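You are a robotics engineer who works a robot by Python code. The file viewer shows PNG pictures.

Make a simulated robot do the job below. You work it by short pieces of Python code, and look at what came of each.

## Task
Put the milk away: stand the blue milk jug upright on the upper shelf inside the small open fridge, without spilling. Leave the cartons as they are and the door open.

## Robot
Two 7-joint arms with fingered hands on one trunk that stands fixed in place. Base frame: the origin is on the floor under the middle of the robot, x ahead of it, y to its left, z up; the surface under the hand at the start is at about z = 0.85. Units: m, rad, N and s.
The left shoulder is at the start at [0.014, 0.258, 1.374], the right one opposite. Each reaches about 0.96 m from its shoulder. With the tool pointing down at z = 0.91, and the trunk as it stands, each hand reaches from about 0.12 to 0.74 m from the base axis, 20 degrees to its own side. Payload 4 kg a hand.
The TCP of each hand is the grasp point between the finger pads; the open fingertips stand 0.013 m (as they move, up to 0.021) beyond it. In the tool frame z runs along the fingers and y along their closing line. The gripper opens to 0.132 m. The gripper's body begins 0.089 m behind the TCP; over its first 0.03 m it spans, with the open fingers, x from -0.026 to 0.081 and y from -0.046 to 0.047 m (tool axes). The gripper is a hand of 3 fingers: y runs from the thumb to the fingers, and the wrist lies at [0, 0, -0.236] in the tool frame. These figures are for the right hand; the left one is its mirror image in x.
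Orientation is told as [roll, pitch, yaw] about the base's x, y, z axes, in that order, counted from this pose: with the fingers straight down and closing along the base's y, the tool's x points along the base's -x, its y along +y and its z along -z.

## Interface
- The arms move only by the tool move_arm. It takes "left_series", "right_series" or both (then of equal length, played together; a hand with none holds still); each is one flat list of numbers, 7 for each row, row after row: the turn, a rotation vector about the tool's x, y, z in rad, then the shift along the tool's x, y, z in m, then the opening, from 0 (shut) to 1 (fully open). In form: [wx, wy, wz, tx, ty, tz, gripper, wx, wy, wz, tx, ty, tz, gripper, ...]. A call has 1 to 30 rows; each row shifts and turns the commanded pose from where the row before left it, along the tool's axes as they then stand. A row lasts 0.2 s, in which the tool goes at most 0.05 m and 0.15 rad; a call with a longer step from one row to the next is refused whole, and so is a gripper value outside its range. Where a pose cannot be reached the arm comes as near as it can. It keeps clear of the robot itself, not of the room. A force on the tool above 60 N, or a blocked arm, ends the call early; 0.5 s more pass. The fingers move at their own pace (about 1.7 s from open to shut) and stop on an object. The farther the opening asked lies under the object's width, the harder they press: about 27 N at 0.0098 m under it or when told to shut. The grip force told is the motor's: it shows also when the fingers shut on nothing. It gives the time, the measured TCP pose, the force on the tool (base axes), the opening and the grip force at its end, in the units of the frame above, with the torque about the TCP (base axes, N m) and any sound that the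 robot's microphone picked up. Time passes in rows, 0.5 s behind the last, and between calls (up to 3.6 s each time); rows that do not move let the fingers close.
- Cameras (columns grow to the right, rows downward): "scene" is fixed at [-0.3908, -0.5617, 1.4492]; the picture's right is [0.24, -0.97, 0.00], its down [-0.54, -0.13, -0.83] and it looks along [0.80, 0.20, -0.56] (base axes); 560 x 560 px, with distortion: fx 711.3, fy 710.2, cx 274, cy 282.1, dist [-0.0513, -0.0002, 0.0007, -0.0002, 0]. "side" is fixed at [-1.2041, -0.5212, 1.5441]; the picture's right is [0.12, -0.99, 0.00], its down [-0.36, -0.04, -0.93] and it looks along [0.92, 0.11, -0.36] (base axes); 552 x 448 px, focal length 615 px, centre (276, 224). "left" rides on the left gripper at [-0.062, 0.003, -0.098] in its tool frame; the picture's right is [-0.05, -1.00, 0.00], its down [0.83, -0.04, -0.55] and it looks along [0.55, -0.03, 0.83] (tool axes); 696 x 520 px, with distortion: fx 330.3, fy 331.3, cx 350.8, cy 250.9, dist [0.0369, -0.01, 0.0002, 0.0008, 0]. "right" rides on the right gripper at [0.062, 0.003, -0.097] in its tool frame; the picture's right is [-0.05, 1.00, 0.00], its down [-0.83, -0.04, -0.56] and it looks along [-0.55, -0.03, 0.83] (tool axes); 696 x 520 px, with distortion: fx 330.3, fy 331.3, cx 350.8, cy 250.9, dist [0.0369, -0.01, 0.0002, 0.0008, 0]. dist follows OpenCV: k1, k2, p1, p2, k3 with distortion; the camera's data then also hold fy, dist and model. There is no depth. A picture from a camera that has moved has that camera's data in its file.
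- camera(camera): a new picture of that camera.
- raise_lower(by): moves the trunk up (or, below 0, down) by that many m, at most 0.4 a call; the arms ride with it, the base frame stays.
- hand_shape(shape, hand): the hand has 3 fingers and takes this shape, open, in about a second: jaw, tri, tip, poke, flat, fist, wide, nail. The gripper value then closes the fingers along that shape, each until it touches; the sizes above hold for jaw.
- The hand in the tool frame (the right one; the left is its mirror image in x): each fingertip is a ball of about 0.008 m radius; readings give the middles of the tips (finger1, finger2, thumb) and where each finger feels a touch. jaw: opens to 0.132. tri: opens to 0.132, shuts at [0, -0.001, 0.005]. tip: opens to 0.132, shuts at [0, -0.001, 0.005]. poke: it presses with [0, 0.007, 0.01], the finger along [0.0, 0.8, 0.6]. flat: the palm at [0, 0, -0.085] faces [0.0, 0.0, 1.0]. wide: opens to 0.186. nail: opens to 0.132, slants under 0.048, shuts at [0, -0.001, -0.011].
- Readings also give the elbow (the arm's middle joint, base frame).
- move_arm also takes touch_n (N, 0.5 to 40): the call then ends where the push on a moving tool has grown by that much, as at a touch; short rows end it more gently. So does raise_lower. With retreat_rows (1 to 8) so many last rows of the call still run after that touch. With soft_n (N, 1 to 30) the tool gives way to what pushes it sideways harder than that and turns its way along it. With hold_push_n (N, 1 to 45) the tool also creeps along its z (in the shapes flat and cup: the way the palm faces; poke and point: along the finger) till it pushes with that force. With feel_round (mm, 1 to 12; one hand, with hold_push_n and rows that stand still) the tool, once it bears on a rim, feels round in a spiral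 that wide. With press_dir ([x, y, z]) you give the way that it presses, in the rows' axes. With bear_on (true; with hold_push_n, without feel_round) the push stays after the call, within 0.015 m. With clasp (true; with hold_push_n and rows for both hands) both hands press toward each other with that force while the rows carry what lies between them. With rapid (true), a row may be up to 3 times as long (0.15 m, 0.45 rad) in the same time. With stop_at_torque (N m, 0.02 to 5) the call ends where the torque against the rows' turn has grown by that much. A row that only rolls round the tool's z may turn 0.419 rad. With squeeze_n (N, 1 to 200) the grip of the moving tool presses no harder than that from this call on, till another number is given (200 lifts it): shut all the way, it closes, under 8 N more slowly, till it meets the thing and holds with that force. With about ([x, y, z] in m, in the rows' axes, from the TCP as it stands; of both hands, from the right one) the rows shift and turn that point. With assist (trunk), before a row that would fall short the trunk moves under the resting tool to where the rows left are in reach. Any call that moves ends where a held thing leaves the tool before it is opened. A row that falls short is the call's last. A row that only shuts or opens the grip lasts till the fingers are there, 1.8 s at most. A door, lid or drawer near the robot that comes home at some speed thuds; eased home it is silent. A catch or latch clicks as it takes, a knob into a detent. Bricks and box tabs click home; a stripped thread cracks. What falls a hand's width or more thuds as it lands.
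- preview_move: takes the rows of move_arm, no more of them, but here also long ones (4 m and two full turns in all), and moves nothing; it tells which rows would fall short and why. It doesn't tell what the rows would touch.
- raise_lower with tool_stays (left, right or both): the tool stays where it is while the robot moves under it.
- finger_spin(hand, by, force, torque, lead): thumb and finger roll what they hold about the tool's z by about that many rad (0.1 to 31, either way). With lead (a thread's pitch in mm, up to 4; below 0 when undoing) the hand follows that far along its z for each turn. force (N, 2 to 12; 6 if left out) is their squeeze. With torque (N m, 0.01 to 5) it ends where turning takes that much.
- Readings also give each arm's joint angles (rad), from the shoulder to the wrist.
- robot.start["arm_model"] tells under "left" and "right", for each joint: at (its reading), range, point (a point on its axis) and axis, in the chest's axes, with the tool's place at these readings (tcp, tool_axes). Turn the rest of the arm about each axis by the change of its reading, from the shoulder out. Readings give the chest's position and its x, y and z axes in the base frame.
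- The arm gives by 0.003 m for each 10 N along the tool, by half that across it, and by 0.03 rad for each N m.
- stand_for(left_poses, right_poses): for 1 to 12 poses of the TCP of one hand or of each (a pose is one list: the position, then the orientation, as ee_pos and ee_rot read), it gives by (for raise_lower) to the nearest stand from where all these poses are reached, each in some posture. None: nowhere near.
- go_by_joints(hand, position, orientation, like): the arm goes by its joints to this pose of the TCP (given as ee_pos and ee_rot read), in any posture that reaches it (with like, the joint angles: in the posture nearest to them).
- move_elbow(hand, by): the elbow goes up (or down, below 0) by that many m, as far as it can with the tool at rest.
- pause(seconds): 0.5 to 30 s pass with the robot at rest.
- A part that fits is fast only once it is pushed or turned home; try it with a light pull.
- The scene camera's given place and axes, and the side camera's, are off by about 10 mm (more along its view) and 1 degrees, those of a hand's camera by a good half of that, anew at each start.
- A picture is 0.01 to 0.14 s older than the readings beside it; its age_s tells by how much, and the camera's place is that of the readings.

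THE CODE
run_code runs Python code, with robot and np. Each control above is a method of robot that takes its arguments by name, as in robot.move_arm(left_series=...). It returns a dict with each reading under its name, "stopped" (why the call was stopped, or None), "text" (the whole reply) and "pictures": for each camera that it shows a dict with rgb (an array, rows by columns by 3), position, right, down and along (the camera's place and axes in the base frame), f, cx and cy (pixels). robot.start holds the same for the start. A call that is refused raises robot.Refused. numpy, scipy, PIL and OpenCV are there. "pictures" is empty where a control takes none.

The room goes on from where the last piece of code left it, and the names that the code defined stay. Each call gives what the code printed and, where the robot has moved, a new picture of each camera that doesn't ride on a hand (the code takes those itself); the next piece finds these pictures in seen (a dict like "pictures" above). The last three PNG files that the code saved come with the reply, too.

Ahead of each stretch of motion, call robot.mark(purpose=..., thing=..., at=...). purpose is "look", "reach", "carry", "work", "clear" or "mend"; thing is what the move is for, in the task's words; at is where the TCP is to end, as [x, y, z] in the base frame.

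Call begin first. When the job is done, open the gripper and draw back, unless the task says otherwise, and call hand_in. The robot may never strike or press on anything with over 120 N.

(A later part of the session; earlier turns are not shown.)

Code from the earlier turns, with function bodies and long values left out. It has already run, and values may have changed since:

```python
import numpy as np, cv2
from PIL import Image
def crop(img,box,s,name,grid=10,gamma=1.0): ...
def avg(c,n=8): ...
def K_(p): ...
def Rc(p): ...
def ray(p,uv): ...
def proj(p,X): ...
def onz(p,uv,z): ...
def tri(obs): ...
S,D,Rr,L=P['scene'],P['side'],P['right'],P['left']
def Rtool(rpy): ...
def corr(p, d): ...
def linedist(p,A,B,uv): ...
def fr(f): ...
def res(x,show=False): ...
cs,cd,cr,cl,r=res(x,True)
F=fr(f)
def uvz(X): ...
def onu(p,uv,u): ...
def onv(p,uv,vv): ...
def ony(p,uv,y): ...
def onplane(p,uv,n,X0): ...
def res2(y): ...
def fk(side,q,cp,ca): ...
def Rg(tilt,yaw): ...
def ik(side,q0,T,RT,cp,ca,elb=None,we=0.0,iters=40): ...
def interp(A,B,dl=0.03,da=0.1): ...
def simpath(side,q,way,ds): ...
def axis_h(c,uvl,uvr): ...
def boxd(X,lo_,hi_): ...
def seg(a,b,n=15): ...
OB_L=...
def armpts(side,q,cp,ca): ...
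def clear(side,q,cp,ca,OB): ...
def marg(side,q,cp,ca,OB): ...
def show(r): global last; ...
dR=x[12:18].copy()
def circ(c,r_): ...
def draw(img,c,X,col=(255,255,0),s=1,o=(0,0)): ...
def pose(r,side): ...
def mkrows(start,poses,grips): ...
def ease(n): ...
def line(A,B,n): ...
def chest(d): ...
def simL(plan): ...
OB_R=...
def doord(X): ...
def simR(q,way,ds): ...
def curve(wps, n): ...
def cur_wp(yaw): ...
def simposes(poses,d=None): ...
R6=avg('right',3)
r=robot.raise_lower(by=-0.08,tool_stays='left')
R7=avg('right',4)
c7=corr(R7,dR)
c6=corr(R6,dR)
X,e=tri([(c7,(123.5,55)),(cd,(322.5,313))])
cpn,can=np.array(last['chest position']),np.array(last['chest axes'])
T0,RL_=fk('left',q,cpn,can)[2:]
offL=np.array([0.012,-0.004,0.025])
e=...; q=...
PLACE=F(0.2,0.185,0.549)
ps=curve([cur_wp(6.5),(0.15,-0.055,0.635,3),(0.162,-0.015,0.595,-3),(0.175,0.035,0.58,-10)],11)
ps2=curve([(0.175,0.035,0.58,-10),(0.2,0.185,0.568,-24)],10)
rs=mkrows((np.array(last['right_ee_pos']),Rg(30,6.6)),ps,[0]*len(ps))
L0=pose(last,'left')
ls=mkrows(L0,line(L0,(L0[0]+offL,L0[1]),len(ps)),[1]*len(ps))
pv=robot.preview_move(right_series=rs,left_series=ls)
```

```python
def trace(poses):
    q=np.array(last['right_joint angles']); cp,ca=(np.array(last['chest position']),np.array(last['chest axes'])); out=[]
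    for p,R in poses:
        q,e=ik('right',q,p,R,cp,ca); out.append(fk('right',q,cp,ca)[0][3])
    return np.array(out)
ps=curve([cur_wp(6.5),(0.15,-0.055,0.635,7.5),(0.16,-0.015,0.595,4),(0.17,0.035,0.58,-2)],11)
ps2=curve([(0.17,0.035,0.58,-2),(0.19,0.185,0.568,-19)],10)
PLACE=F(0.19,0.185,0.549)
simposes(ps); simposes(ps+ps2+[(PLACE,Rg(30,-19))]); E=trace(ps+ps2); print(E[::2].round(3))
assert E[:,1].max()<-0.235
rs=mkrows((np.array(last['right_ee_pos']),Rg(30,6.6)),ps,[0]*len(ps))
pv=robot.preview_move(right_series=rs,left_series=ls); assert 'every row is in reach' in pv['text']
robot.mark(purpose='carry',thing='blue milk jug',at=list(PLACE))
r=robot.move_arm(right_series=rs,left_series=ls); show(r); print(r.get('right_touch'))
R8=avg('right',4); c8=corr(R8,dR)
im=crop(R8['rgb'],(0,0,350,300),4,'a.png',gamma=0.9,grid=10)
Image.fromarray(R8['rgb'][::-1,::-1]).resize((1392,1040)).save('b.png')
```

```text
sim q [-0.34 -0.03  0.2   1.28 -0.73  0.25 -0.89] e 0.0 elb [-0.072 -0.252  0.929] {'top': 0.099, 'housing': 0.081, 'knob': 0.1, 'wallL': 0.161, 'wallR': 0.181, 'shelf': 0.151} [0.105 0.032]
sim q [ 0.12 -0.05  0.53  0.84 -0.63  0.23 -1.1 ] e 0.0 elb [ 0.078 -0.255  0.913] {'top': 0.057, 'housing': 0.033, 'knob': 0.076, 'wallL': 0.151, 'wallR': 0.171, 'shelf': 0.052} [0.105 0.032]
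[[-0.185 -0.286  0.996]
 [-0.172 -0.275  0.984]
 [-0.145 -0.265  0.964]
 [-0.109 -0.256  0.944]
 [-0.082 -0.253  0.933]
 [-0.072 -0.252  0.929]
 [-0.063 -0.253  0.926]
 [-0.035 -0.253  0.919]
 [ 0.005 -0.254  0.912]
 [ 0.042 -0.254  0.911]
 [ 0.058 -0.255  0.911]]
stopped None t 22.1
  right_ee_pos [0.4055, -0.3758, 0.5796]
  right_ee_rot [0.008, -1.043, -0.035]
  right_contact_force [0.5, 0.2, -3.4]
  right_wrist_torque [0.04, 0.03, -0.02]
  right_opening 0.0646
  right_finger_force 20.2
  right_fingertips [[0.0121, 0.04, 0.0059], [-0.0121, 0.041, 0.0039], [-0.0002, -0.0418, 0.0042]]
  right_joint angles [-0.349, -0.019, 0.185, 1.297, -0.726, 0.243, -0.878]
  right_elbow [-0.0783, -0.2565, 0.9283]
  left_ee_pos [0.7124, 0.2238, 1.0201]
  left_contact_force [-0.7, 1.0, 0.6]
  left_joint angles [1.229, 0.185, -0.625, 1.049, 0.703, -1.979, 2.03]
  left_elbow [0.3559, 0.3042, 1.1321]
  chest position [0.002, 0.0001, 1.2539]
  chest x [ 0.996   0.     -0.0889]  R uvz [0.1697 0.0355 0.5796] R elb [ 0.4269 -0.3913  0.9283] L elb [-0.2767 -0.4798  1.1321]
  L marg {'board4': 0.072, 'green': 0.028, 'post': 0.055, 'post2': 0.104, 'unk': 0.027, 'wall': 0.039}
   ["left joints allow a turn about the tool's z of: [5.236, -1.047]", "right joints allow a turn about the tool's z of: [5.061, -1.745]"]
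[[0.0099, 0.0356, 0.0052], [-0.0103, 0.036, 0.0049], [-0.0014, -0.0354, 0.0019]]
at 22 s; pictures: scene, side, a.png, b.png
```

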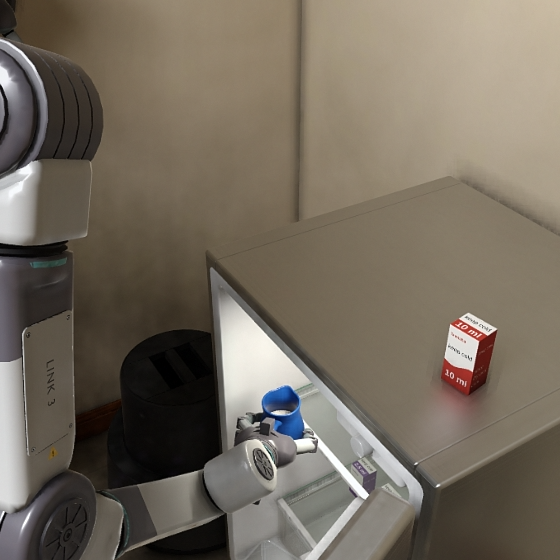

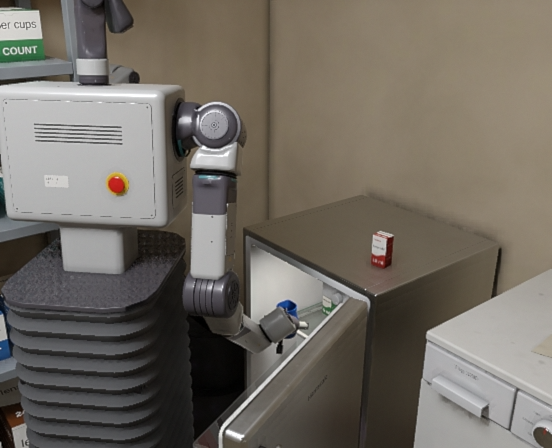

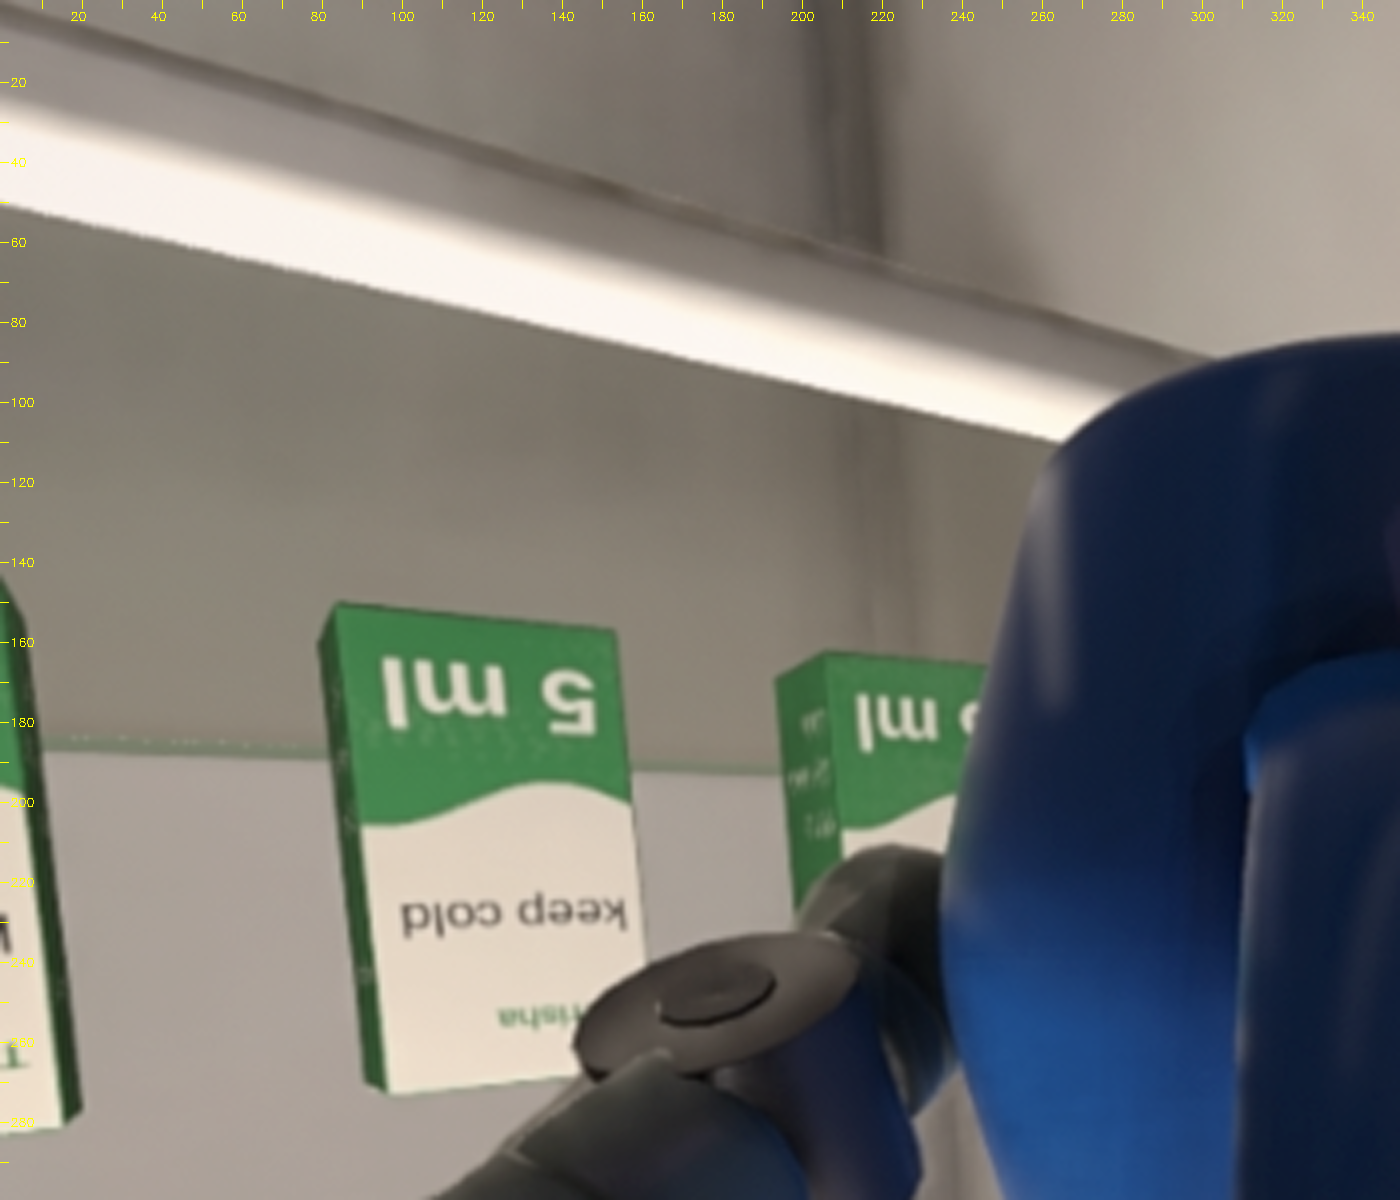

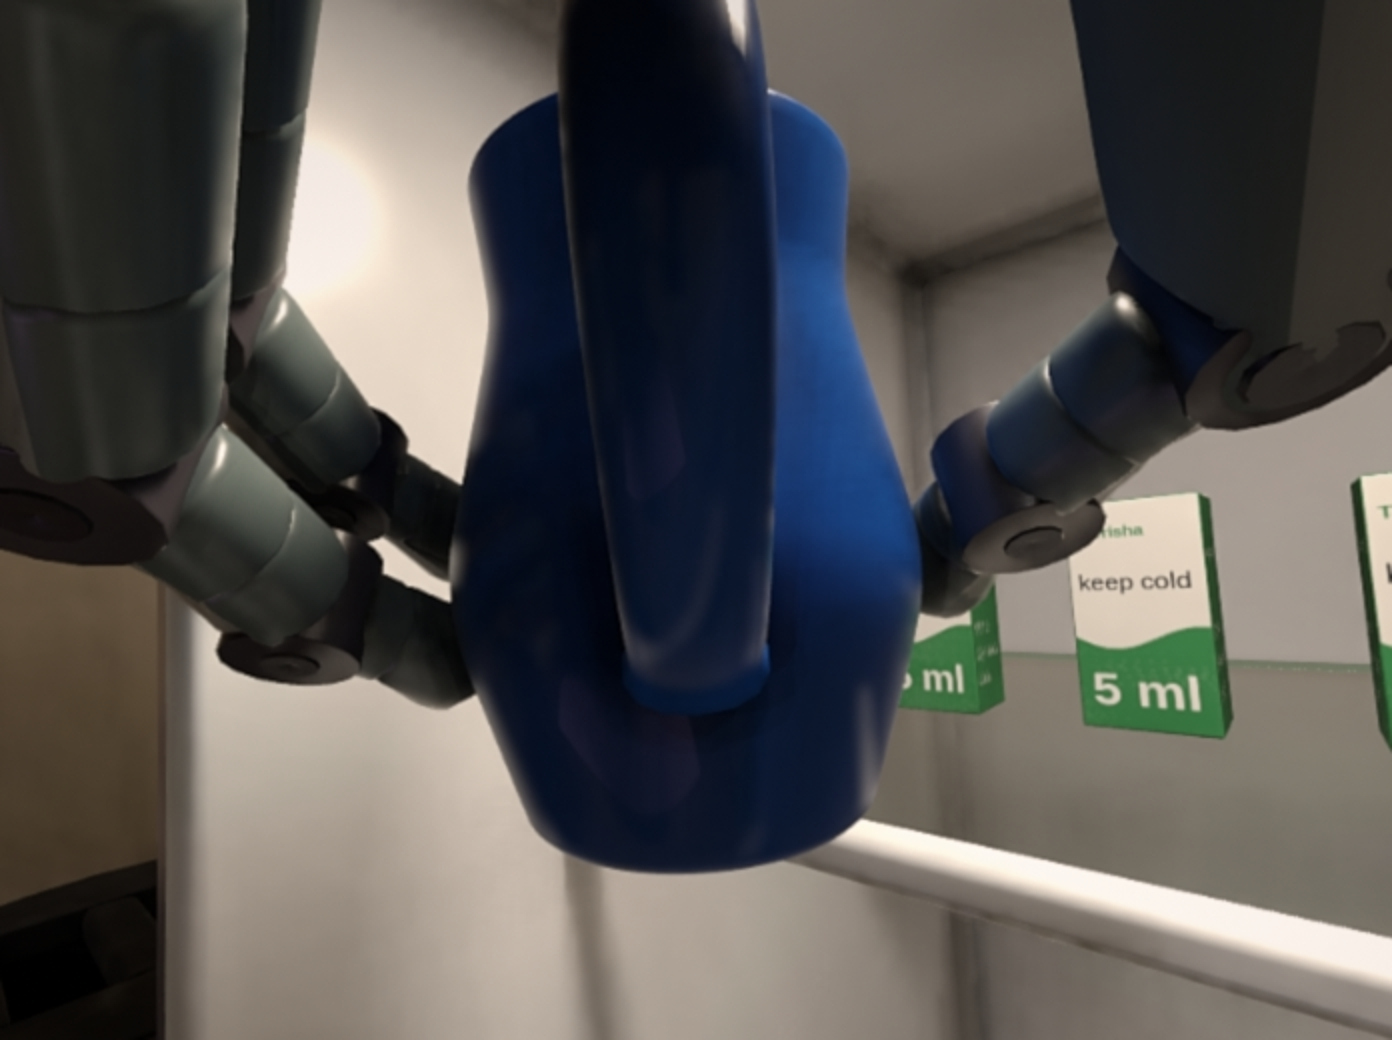

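```python
for n_,a_,b_ in [('c1 BR',(69.5,38),(206.5,162)),('c1 BRback',(61,52),(193.3,169)),('c2 BL',(8.5,18),(153,157))]:
    X,e=tri([(c7,a_),(c8,b_)]); print(n_,uvz(X),e)
for z in (0.505,0.509): print(z,[uvz(onz(c8,q,z)).round(3) for q in [(206.5,162),(153,157),(84,150),(0,143)]])
for z in (0.51,0.514): print('trim back',z,[uvz(onz(c8,q,z)).round(3) for q in [(0,50),(130,80),(264,109.5)]],'front top',[uvz(onz(c8,q,z)).round(3) for q in [(0,25),(280,98)]])
```

```text
c1 BR [0.1388 0.2578 0.5102] [0.0008, 0.0008]
c1 BRback [0.1391 0.2931 0.51  ] [0.0006, 0.0006]
c2 BL [0.1783 0.2588 0.5097] [0.0001, 0.0001]
0.505 [array([0.131, 0.279, 0.505]), array([0.174, 0.28 , 0.505]), array([0.219, 0.279, 0.505]), array([0.262, 0.283, 0.505])]
0.509 [array([0.137, 0.261, 0.509]), array([0.178, 0.262, 0.509]), array([0.22 , 0.261, 0.509]), array([0.261, 0.265, 0.509])]
trim back 0.51 [array([0.249, 0.119, 0.51 ]), array([0.213, 0.12 , 0.51 ]), array([0.154, 0.119, 0.51 ])] front top [array([0.248, 0.101, 0.51 ]), array([0.154, 0.101, 0.51 ])]
trim back 0.514 [array([0.249, 0.11 , 0.514]), array([0.214, 0.11 , 0.514]), array([0.159, 0.109, 0.514])] front top [array([0.247, 0.093, 0.514]), array([0.159, 0.093, 0.514])]
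at 22 s; pictures: none, as the robot has not moved
```

```python
PLACE=F(0.19,0.184,0.551)
ps=curve([cur_wp(-2),(0.18,0.11,0.577,-11),(0.188,0.17,0.570,-18),(0.19,0.184,0.560,-20)],12)
print(np.array([uvz(p) for p,_ in ps]).round(3)); simposes(ps)
rs=mkrows((np.array(last['right_ee_pos']),Rtool([0.003,-1.046,-0.035])),ps,[0]*len(ps))
pv=robot.preview_move(right_series=rs); assert 'every row is in reach' in pv['text']
robot.mark(purpose='carry',thing='blue milk jug',at=list(PLACE))
r=robot.move_arm(right_series=rs); show(r)
assert r['stopped'] is None and np.linalg.norm(np.array(r['right_ee_pos'])-ps[-1][0])<0.006
R9=avg('right',3)
Rn=pose(last,'right'); dz=Rn[1].T@np.array([0,0,-0.002])
r=robot.move_arm(right_series=[0,0,0,*map(float,dz),0]*8,touch_n=2.5); show(r)
R10=avg('right',3)
Image.fromarray(R10['rgb'][::-1,::-1]).resize((1392,1040)).save('b.png')
```

```text
[[0.17  0.038 0.58 ]
 [0.171 0.046 0.58 ]
 [0.173 0.058 0.579]
 [0.175 0.074 0.579]
 [0.178 0.092 0.578]
 [0.18  0.111 0.577]
 [0.183 0.132 0.576]
 [0.185 0.15  0.574]
 [0.187 0.165 0.571]
 [0.189 0.176 0.567]
 [0.19  0.182 0.562]
 [0.19  0.184 0.56 ]]
sim q [ 0.09 -0.07  0.52  0.91 -0.64  0.19 -1.08] e 0.0 elb [ 0.068 -0.248  0.912] {'top': 0.062, 'housing': 0.037, 'knob': 0.076, 'wallL': 0.15, 'wallR': 0.173, 'shelf': 0.064} [0.127 0.032]
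stopped None t 24.9
  right_ee_pos [0.496, -0.4943, 0.5603]
  right_ee_rot [0.0, -1.041, -0.345]
  right_contact_force [-0.1, 0.0, -3.4]
  right_wrist_torque [-0.01, 0.0, -0.02]
  right_opening 0.0648
  right_finger_force 20.1
  right_fingertips [[0.0121, 0.04, 0.0059], [-0.0121, 0.041, 0.0039], [-0.0002, -0.0418, 0.0042]]
  right_joint angles [0.068, -0.068, 0.49, 0.944, -0.648, 0.173, -1.051]
  right_elbow [0.0618, -0.2518, 0.9092]
  left_ee_pos [0.7125, 0.2237, 1.0199]
  left_contact_force [-0.2, -0.1, 0.2]
  left_joint angles [1.227, 0.187, -0.623, 1.054, 0.703, -1.983, 2.032]
  left_elbow [0.3585, 0.3027, 1.1325]
  chest position [0.0039, -0.0009, 1.2538]
  chest x [ 0.996   0.0001 -0.0896]  R uvz [0.1897 0.1832 0.5603] R elb [ 0.3246 -0.2954  0.9092] L elb [-0.2775 -0.4769  1.1325]
  L marg {'board4': 0.071, 'green': 0.028, 'post': 0.055, 'post2': 0.104, 'unk': 0.028, 'wall': 0.038}
   ["right joints allow a turn about the tool's z of: [4.363, -2.094]"]
stopped stopped in row 6 (right hand): the force on the tool changed by as much as was asked; the commanded pose now lies on the row's line, as far along as the tool got t 26.7
  right_ee_pos [0.4961, -0.4929, 0.5524]
  right_ee_rot [0.005, -1.041, -0.346]
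  right_contact_force [-0.3, 0.6, -2.4]
  right_wrist_torque [0.01, 0.02, 0.01]
  right_opening 0.0647
  right_finger_force 19.8
  right_fingertips [[0.0121, 0.04, 0.0059], [-0.0121, 0.041, 0.0039], [-0.0002, -0.0418, 0.0042]]
  right_joint angles [0.093, -0.07, 0.513, 0.899, -0.641, 0.195, -1.08]
  right_elbow [0.0691, -0.2512, 0.9122]
  left_ee_pos [0.7127, 0.2236, 1.0198]
  left_contact_force [-0.3, 0.4, 0.2]
  left_joint angles [1.227, 0.187, -0.623, 1.054, 0.703, -1.981, 2.03]
  left_elbow [0.3585, 0.3027, 1.1325]
  chest position [0.0039, -0.0009, 1.2538]
  chest x [ 0.996   0.     -0.0897]  R uvz [0.1887 0.1823 0.5524] R elb [ 0.3191 -0.2907  0.9122] L elb [-0.2775 -0.4769  1.1325]
  L marg {'board4': 0.072, 'green': 0.028, 'post': 0.054, 'post2': 0.104, 'unk': 0.028, 'wall': 0.038}
   ["right joints allow a turn about the tool's z of: [4.712, -2.094]", "stopped in row 6 (right hand): the force on the tool changed by as much as was asked; the commanded pose now lies on the row's line, as far along as the tool got"]
at 27 s; pictures: scene, side, b.png
```

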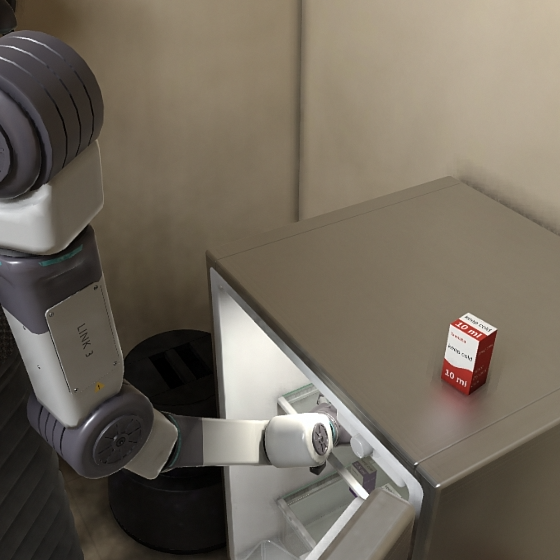

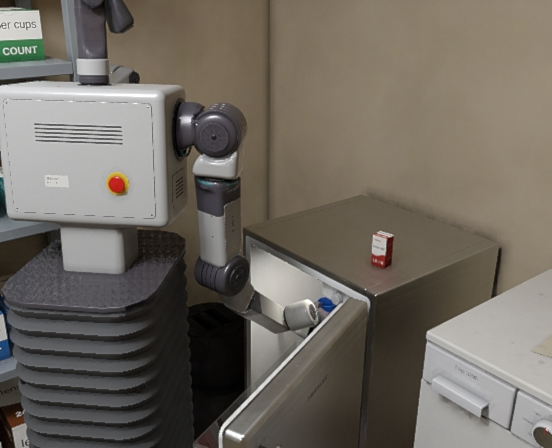

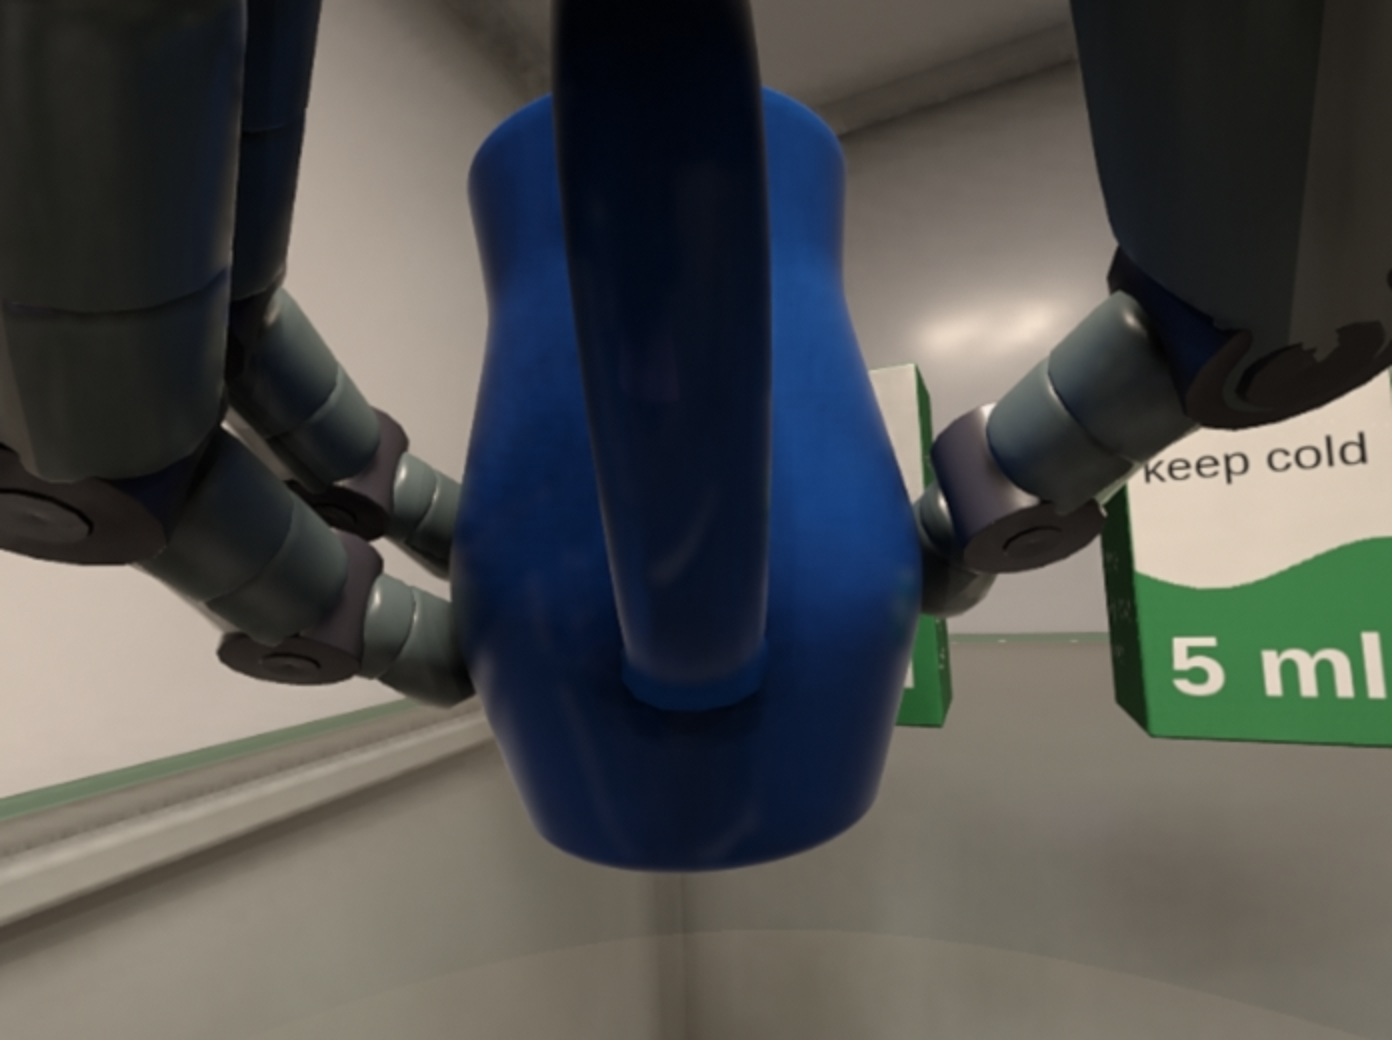

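```python
Rn=pose(last,'right'); dz=Rn[1].T@np.array([0,0,-0.001])
r=robot.move_arm(right_series=[0,0,0,*map(float,dz),0]+[0,0,0,0,0,0,0]*2); show(r); print(r.get('right_mean force'))
u0,v0,z0=uvz(last['right_ee_pos'])
JUG=np.array(last['right_ee_pos'])+0.003*np.array([np.cos(-0.346),np.sin(-0.346),0]); hd=-np.array([np.cos(-0.346),np.sin(-0.346),0])
out=curve([(u0,v0,z0,-19.8),(u0+0.019,v0-0.045,z0+0.012,-17),(u0+0.022,v0-0.095,z0+0.026,-9),(0.185,0.01,0.6,0),(0.16,-0.06,0.63,6)],13)
simposes(out); print(trace(out).round(3)[::2])
fing=np.array([[0.012,0.058,0.005],[-0.012,0.058,0.005],[0,-0.058,0.004],[0.012,0.064,-0.02],[0,-0.064,-0.02]])
for p,R in out:
    X=p+fing@R.T; db=np.linalg.norm((X-JUG)[:,:2],axis=1).min()-0.037-0.009
    hs=JUG+np.linspace(0,0.073,8)[:,None]*hd; dh=min(np.linalg.norm((X-h)[:,:2],axis=1).min() for h in hs)-0.006-0.009
    print(uvz(p).round(3),round(db,3),round(dh,3))
```

```text
stopped None t 27.6
  right_ee_pos [0.4959, -0.4929, 0.5523]
  right_ee_rot [0.007, -1.041, -0.348]
  right_contact_force [-0.1, 0.0, -1.8]
  right_wrist_torque [0.08, 0.01, 0.0]
  right_opening 0.0647
  right_finger_force 20.2
  right_fingertips [[0.0121, 0.04, 0.0059], [-0.0121, 0.041, 0.0039], [-0.0002, -0.0418, 0.0042]]
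  right_joint angles [0.094, -0.07, 0.515, 0.897, -0.639, 0.199, -1.08]
  right_elbow [0.0691, -0.2512, 0.9122]
  left_ee_pos [0.7125, 0.2241, 1.0196]
  left_contact_force [1.0, -0.2, -0.1]
  left_joint angles [1.227, 0.187, -0.623, 1.052, 0.703, -1.981, 2.03]
  left_elbow [0.3585, 0.3027, 1.1325]
  chest position [0.0037, -0.0006, 1.2538]
  chest x [ 0.996   0.0001 -0.0895]  R uvz [0.1888 0.1822 0.5523] R elb [ 0.3191 -0.2907  0.9122] L elb [-0.2775 -0.4769  1.1325]
  L marg {'board4': 0.072, 'green': 0.028, 'post': 0.055, 'post2': 0.103, 'unk': 0.027, 'wall': 0.037}
   ["right joints allow a turn about the tool's z of: [4.712, -2.094]"]
[0.35, -0.35, -0.53]
sim q [-0.61 -0.03  0.08  1.58 -0.83  0.23 -0.83] e 0.0 elb [-0.152 -0.25   0.97 ] {'top': 0.071, 'housing': 0.044, 'knob': 0.067, 'wallL': 0.151, 'wallR': 0.146, 'shelf': 0.058} [0.096 0.006]
[[ 0.07  -0.247  0.912]
 [ 0.031 -0.244  0.911]
 [-0.033 -0.255  0.918]
 [-0.085 -0.263  0.935]
 [-0.121 -0.257  0.951]
 [-0.144 -0.252  0.965]
 [-0.152 -0.25   0.97 ]]
[0.191 0.179 0.553] 0.012 0.043
[0.197 0.169 0.556] 0.011 0.042
[0.204 0.153 0.56 ] 0.017 0.042
[0.209 0.13  0.566] 0.028 0.039
[0.21  0.103 0.574] 0.038 0.028
[0.209 0.073 0.582] 0.052 0.02
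[0.199 0.044 0.59 ] 0.068 0.026
[0.187 0.015 0.598] 0.086 0.046
[ 0.178 -0.01   0.607] 0.107 0.069
[ 0.171 -0.031  0.616] 0.125 0.09
[ 0.165 -0.047  0.624] 0.14 0.106
[ 0.161 -0.057  0.628] 0.149 0.115
[ 0.16 -0.06  0.63] 0.152 0.119
at 28 s; pictures: scene, side
```

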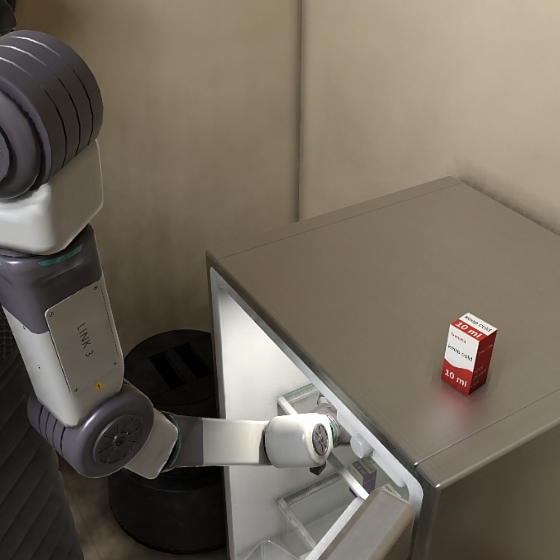

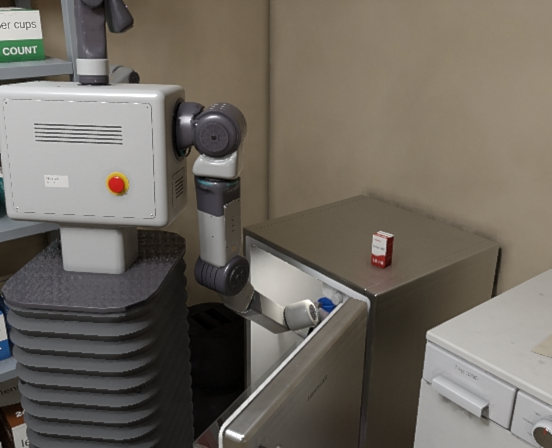

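```python
out=curve([(u0,v0,z0,-19.9),(u0+0.017,v0-0.045,z0+0.012,-19),(u0+0.017,v0-0.095,z0+0.026,-13),(0.177,0.01,0.6,-3),(0.15,-0.06,0.63,5)],13)
simposes(out); E=trace(out); print(E.round(3)[::2])
fing=np.array([[0.012,0.0625,0.005],[-0.012,0.0625,0.005],[0,-0.0625,0.004],[0.012,0.068,-0.02],[0,-0.068,-0.02]])
m=[]
for p,R in out:
    X=p+fing@R.T; db=np.linalg.norm((X-JUG)[:,:2],axis=1).min()-0.037-0.009
    hs=JUG+np.linspace(0,0.073,8)[:,None]*hd; dh=min(np.linalg.norm((X-h)[:,:2],axis=1).min() for h in hs)-0.006-0.009
    m.append((db,dh))
print(np.min(m,0)); assert np.min(m)>0.012 and E[:,1].max()<-0.222
rs=[]
for g in (0.52,0.62,0.82): rs+=[0,0,0,0,0,0,g]
ro=mkrows(pose(last,'right'),out,[0.82]*len(out))
pv=robot.preview_move(right_series=rs+ro); print(pv['text']); assert 'every row is in reach' in pv['text']
robot.mark(purpose='clear',thing='blue milk jug',at=list(out[-1][0]))
r=robot.move_arm(right_series=rs); print(r['right_opening'],r['right_finger_force'],r['stopped'],r['right_contact_force'])
assert r['right_opening']>0.1
R11=avg('right',2)
ro=mkrows(pose(r,'right'),out,[0.82]*len(out))
r=robot.move_arm(right_series=ro); show(r)
R12=avg('right',4); c12=corr(R12,dR)
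Image.fromarray(R11['rgb'][::-1,::-1]).save('a.png')
Image.fromarray(R12['rgb'][::-1,::-1]).resize((1392,1040)).save('b.png')
```

```text
sim q [-0.59 -0.06  0.07  1.58 -0.83  0.21 -0.84] e 0.0 elb [-0.148 -0.241  0.968] {'top': 0.071, 'housing': 0.047, 'knob': 0.08, 'wallL': 0.151, 'wallR': 0.165, 'shelf': 0.058} [0.114 0.026]
[[ 0.07  -0.246  0.912]
 [ 0.035 -0.237  0.911]
 [-0.024 -0.232  0.917]
 [-0.079 -0.238  0.933]
 [-0.115 -0.238  0.949]
 [-0.14  -0.24   0.963]
 [-0.148 -0.241  0.968]]
[0.016  0.0215]
every row is in reach
right fingertips at the last pose, as now bent (base frame): [[0.348, -0.256, 0.614], [0.36, -0.254, 0.635], [0.36, -0.337, 0.625]]
0.1068 0.0 None [-0.9, 0.8, -1.1]
stopped None t 33.4
  right_ee_pos [0.3506, -0.2968, 0.6291]
  right_ee_rot [-0.002, -1.056, 0.087]
  right_contact_force [-0.5, -0.1, -0.7]
  right_wrist_torque [-0.01, 0.02, 0.0]
  right_opening 0.1068
  right_finger_force 0.1
  right_fingertips [[0.0126, 0.0617, 0.0055], [-0.0117, 0.0619, 0.0052], [0.0001, -0.0635, 0.0045]]
  right_joint angles [-0.595, -0.066, 0.08, 1.578, -0.817, 0.227, -0.862]
  right_elbow [-0.1499, -0.2396, 0.967]
  left_ee_pos [0.7122, 0.2242, 1.0198]
  left_contact_force [-1.0, -0.1, -0.7]
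  left_joint angles [1.23, 0.185, -0.625, 1.044, 0.703, -1.977, 2.028]
  left_elbow [0.3522, 0.3035, 1.1341]
  chest position [0.0019, 0.0, 1.2541]
  chest x [ 0.9961  0.     -0.0884]  R uvz [ 0.1526 -0.0592  0.6291] R elb [ 0.4655 -0.4539  0.967 ] L elb [-0.2736 -0.482   1.1341]
  L marg {'board4': 0.071, 'green': 0.029, 'post': 0.054, 'post2': 0.104, 'unk': 0.027, 'wall': 0.038}
   ["right joints allow a turn about the tool's z of: [4.363, -0.698]"]
at 33 s; pictures: scene, side, a.png, b.png
```

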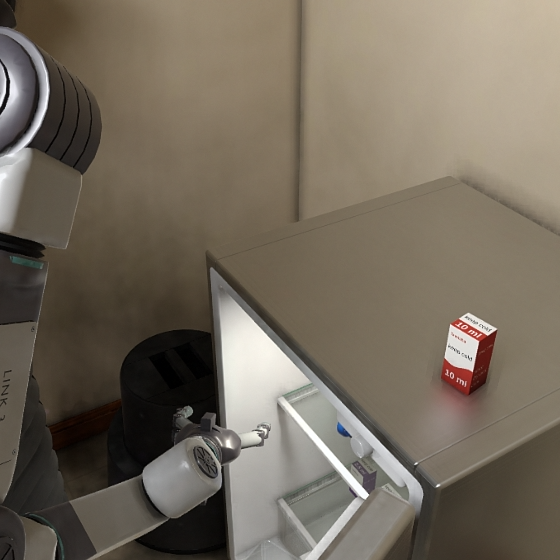

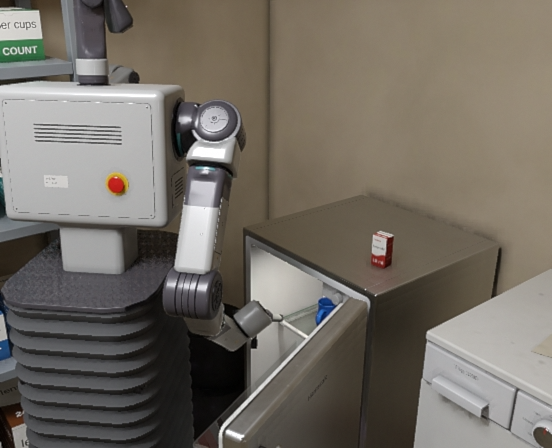

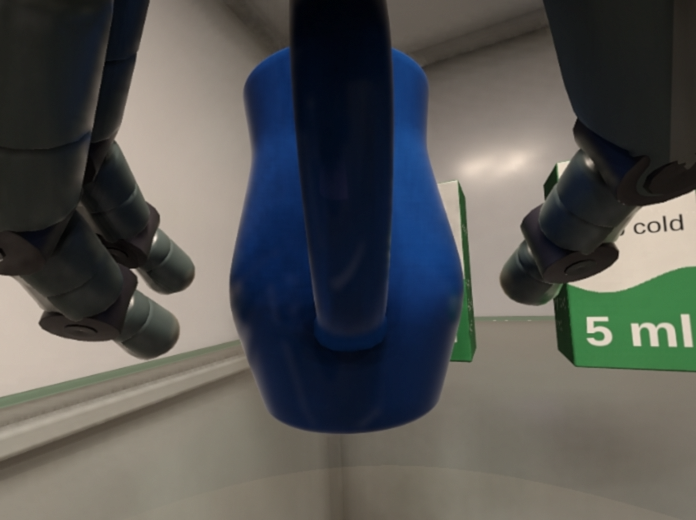

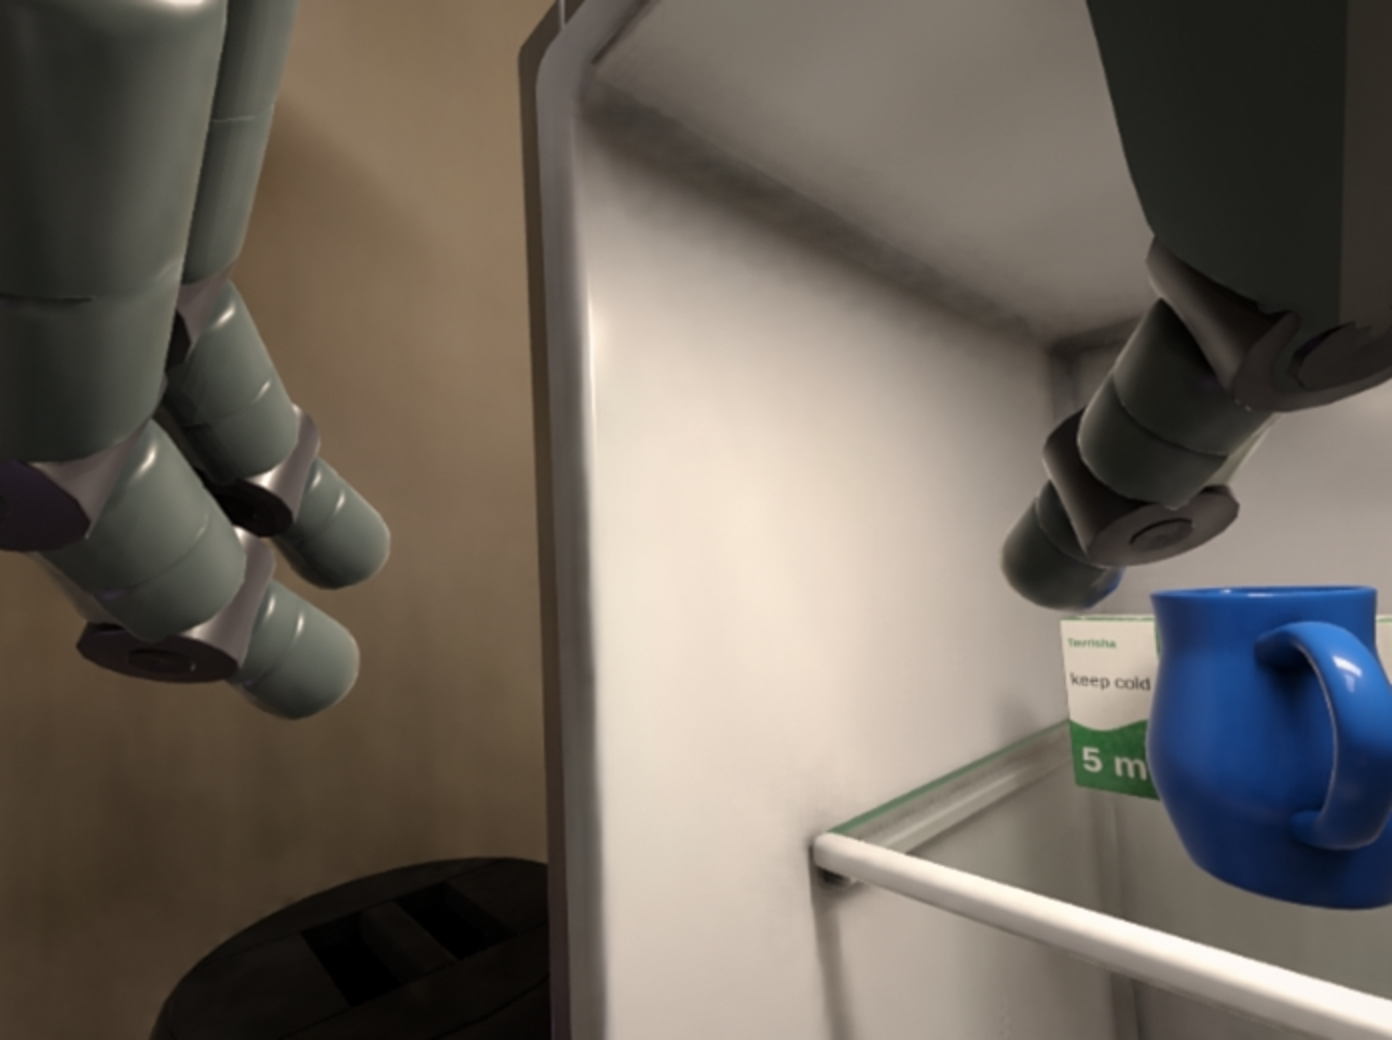

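```python
JB=np.array([JUG[0],JUG[1],0.511]); print(uvz(JB))
im=crop(R12['rgb'],(0,40,220,260),5,'a.png',gamma=0.9,grid=0)
for h,r_ in [(0,0.025),(0.04,0.0365),(0.102,0.0294)]: draw(im,c12,circ(JB+[0,0,h],r_),s=5,o=(0,40))
draw(im,c12,[F(0.099,0.257,0.51),F(0.099,0.257,0.6)],(255,0,0),s=5,o=(0,40))
Image.fromarray(im[::-1,::-1]).save('a.png')
Sd=avg('side',4); Sc=avg('scene',4)
a=np.hstack([D['rgb'][180:448,200:420],Sd['rgb'][180:448,200:420]]); Image.fromarray(a).resize((1320,804),Image.LANCZOS).save('b.png')
a=np.hstack([S['rgb'][290:560,250:520],Sc['rgb'][290:560,250:520]]); Image.fromarray(a).resize((1350,675),Image.LANCZOS).save('c.png')
```

```text
[0.1875 0.1849 0.511 ]
at 33 s; pictures: a.png, b.png, c.png
```

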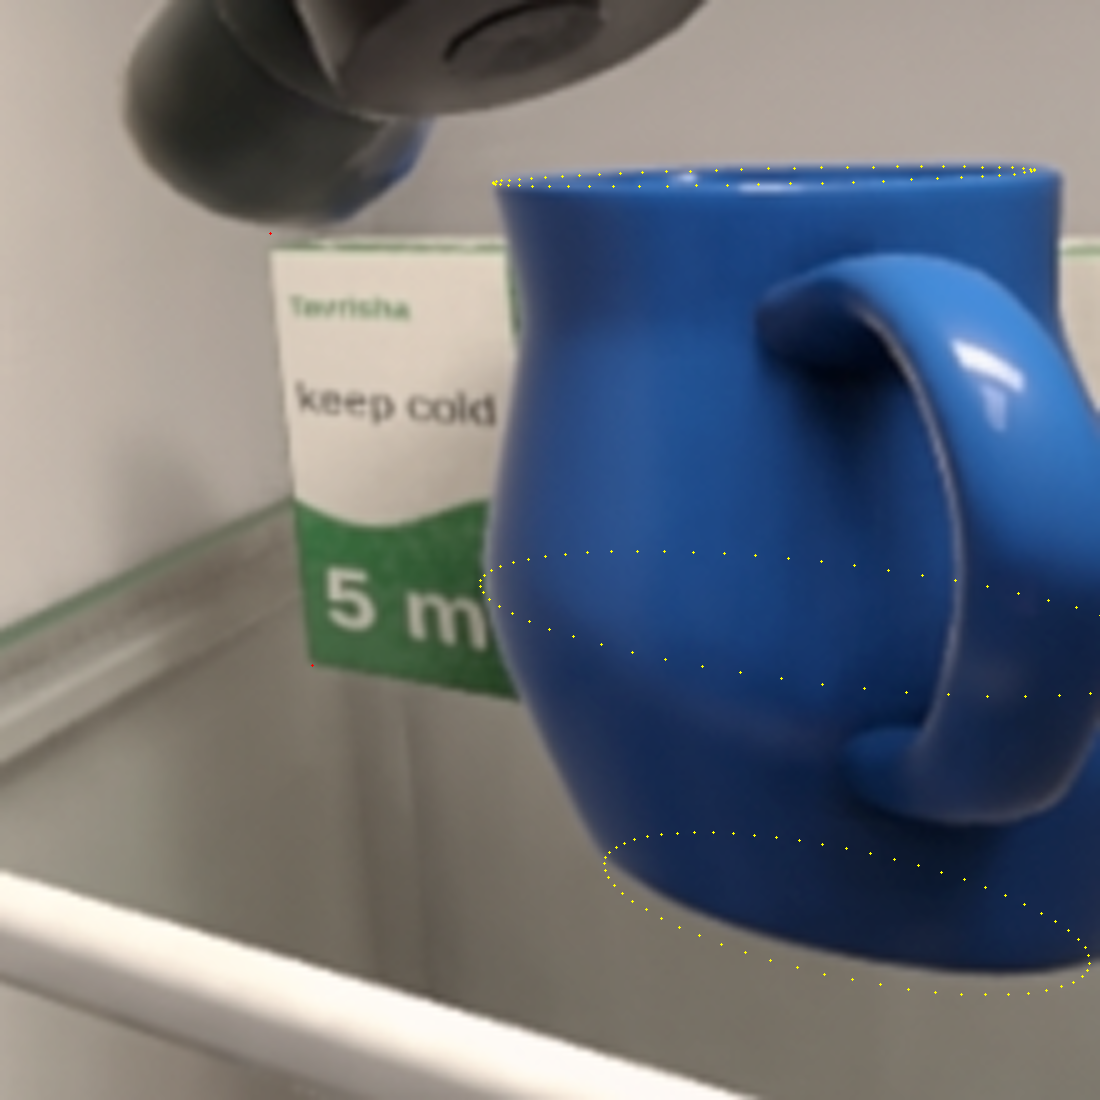

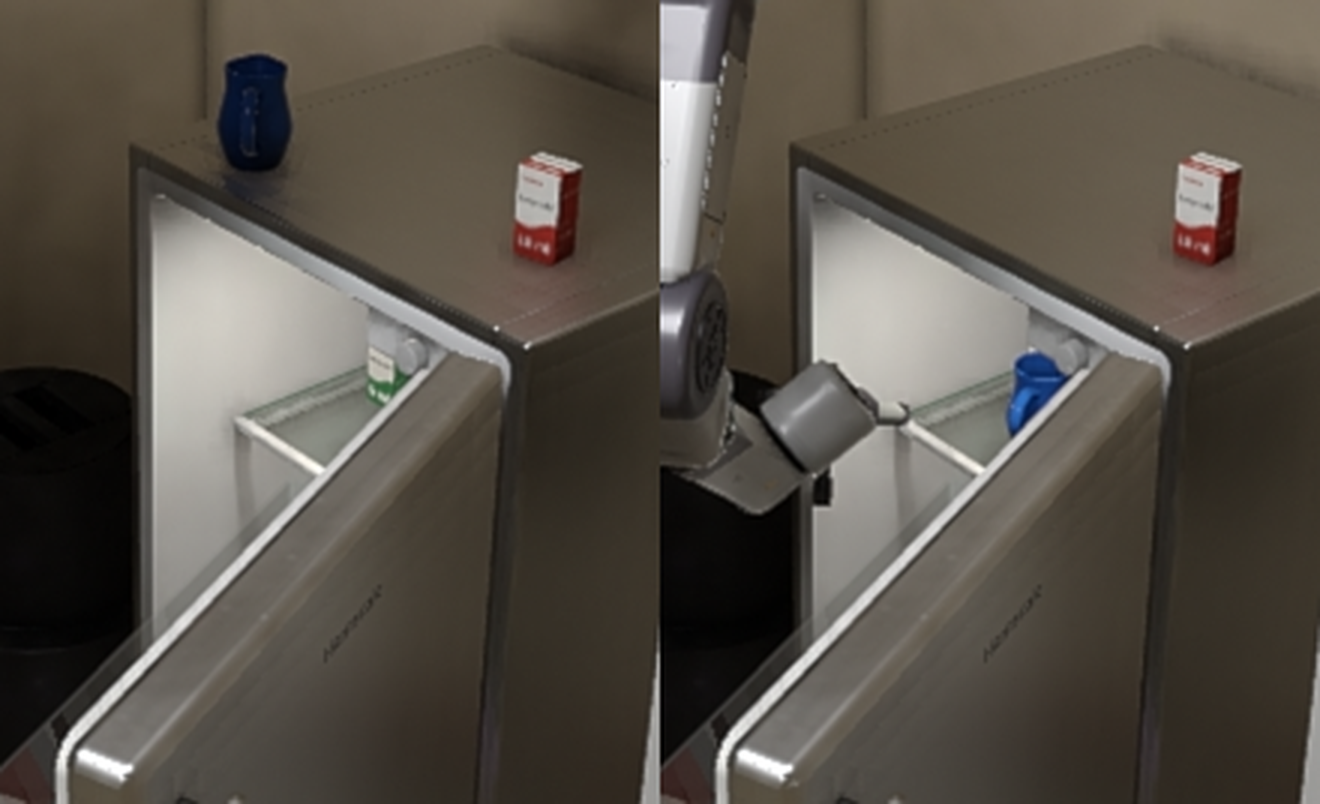

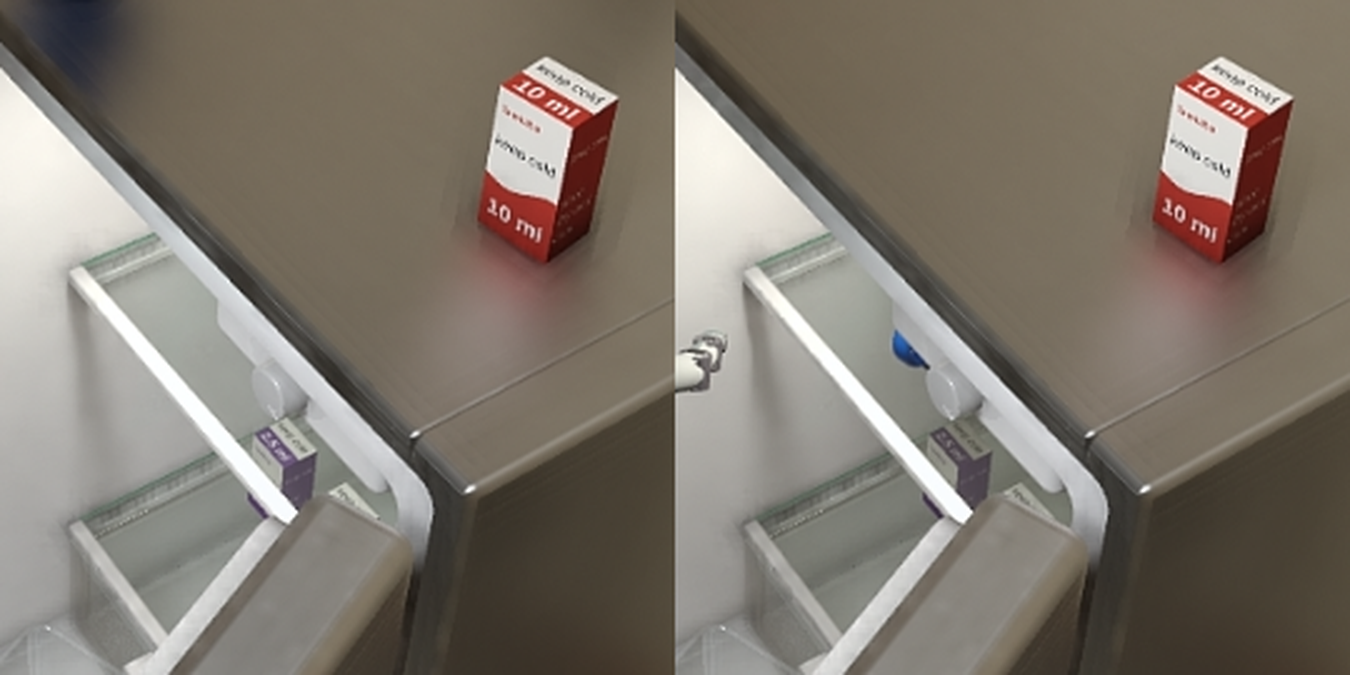

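Request:
hand_in()

```text
Handed in.
```

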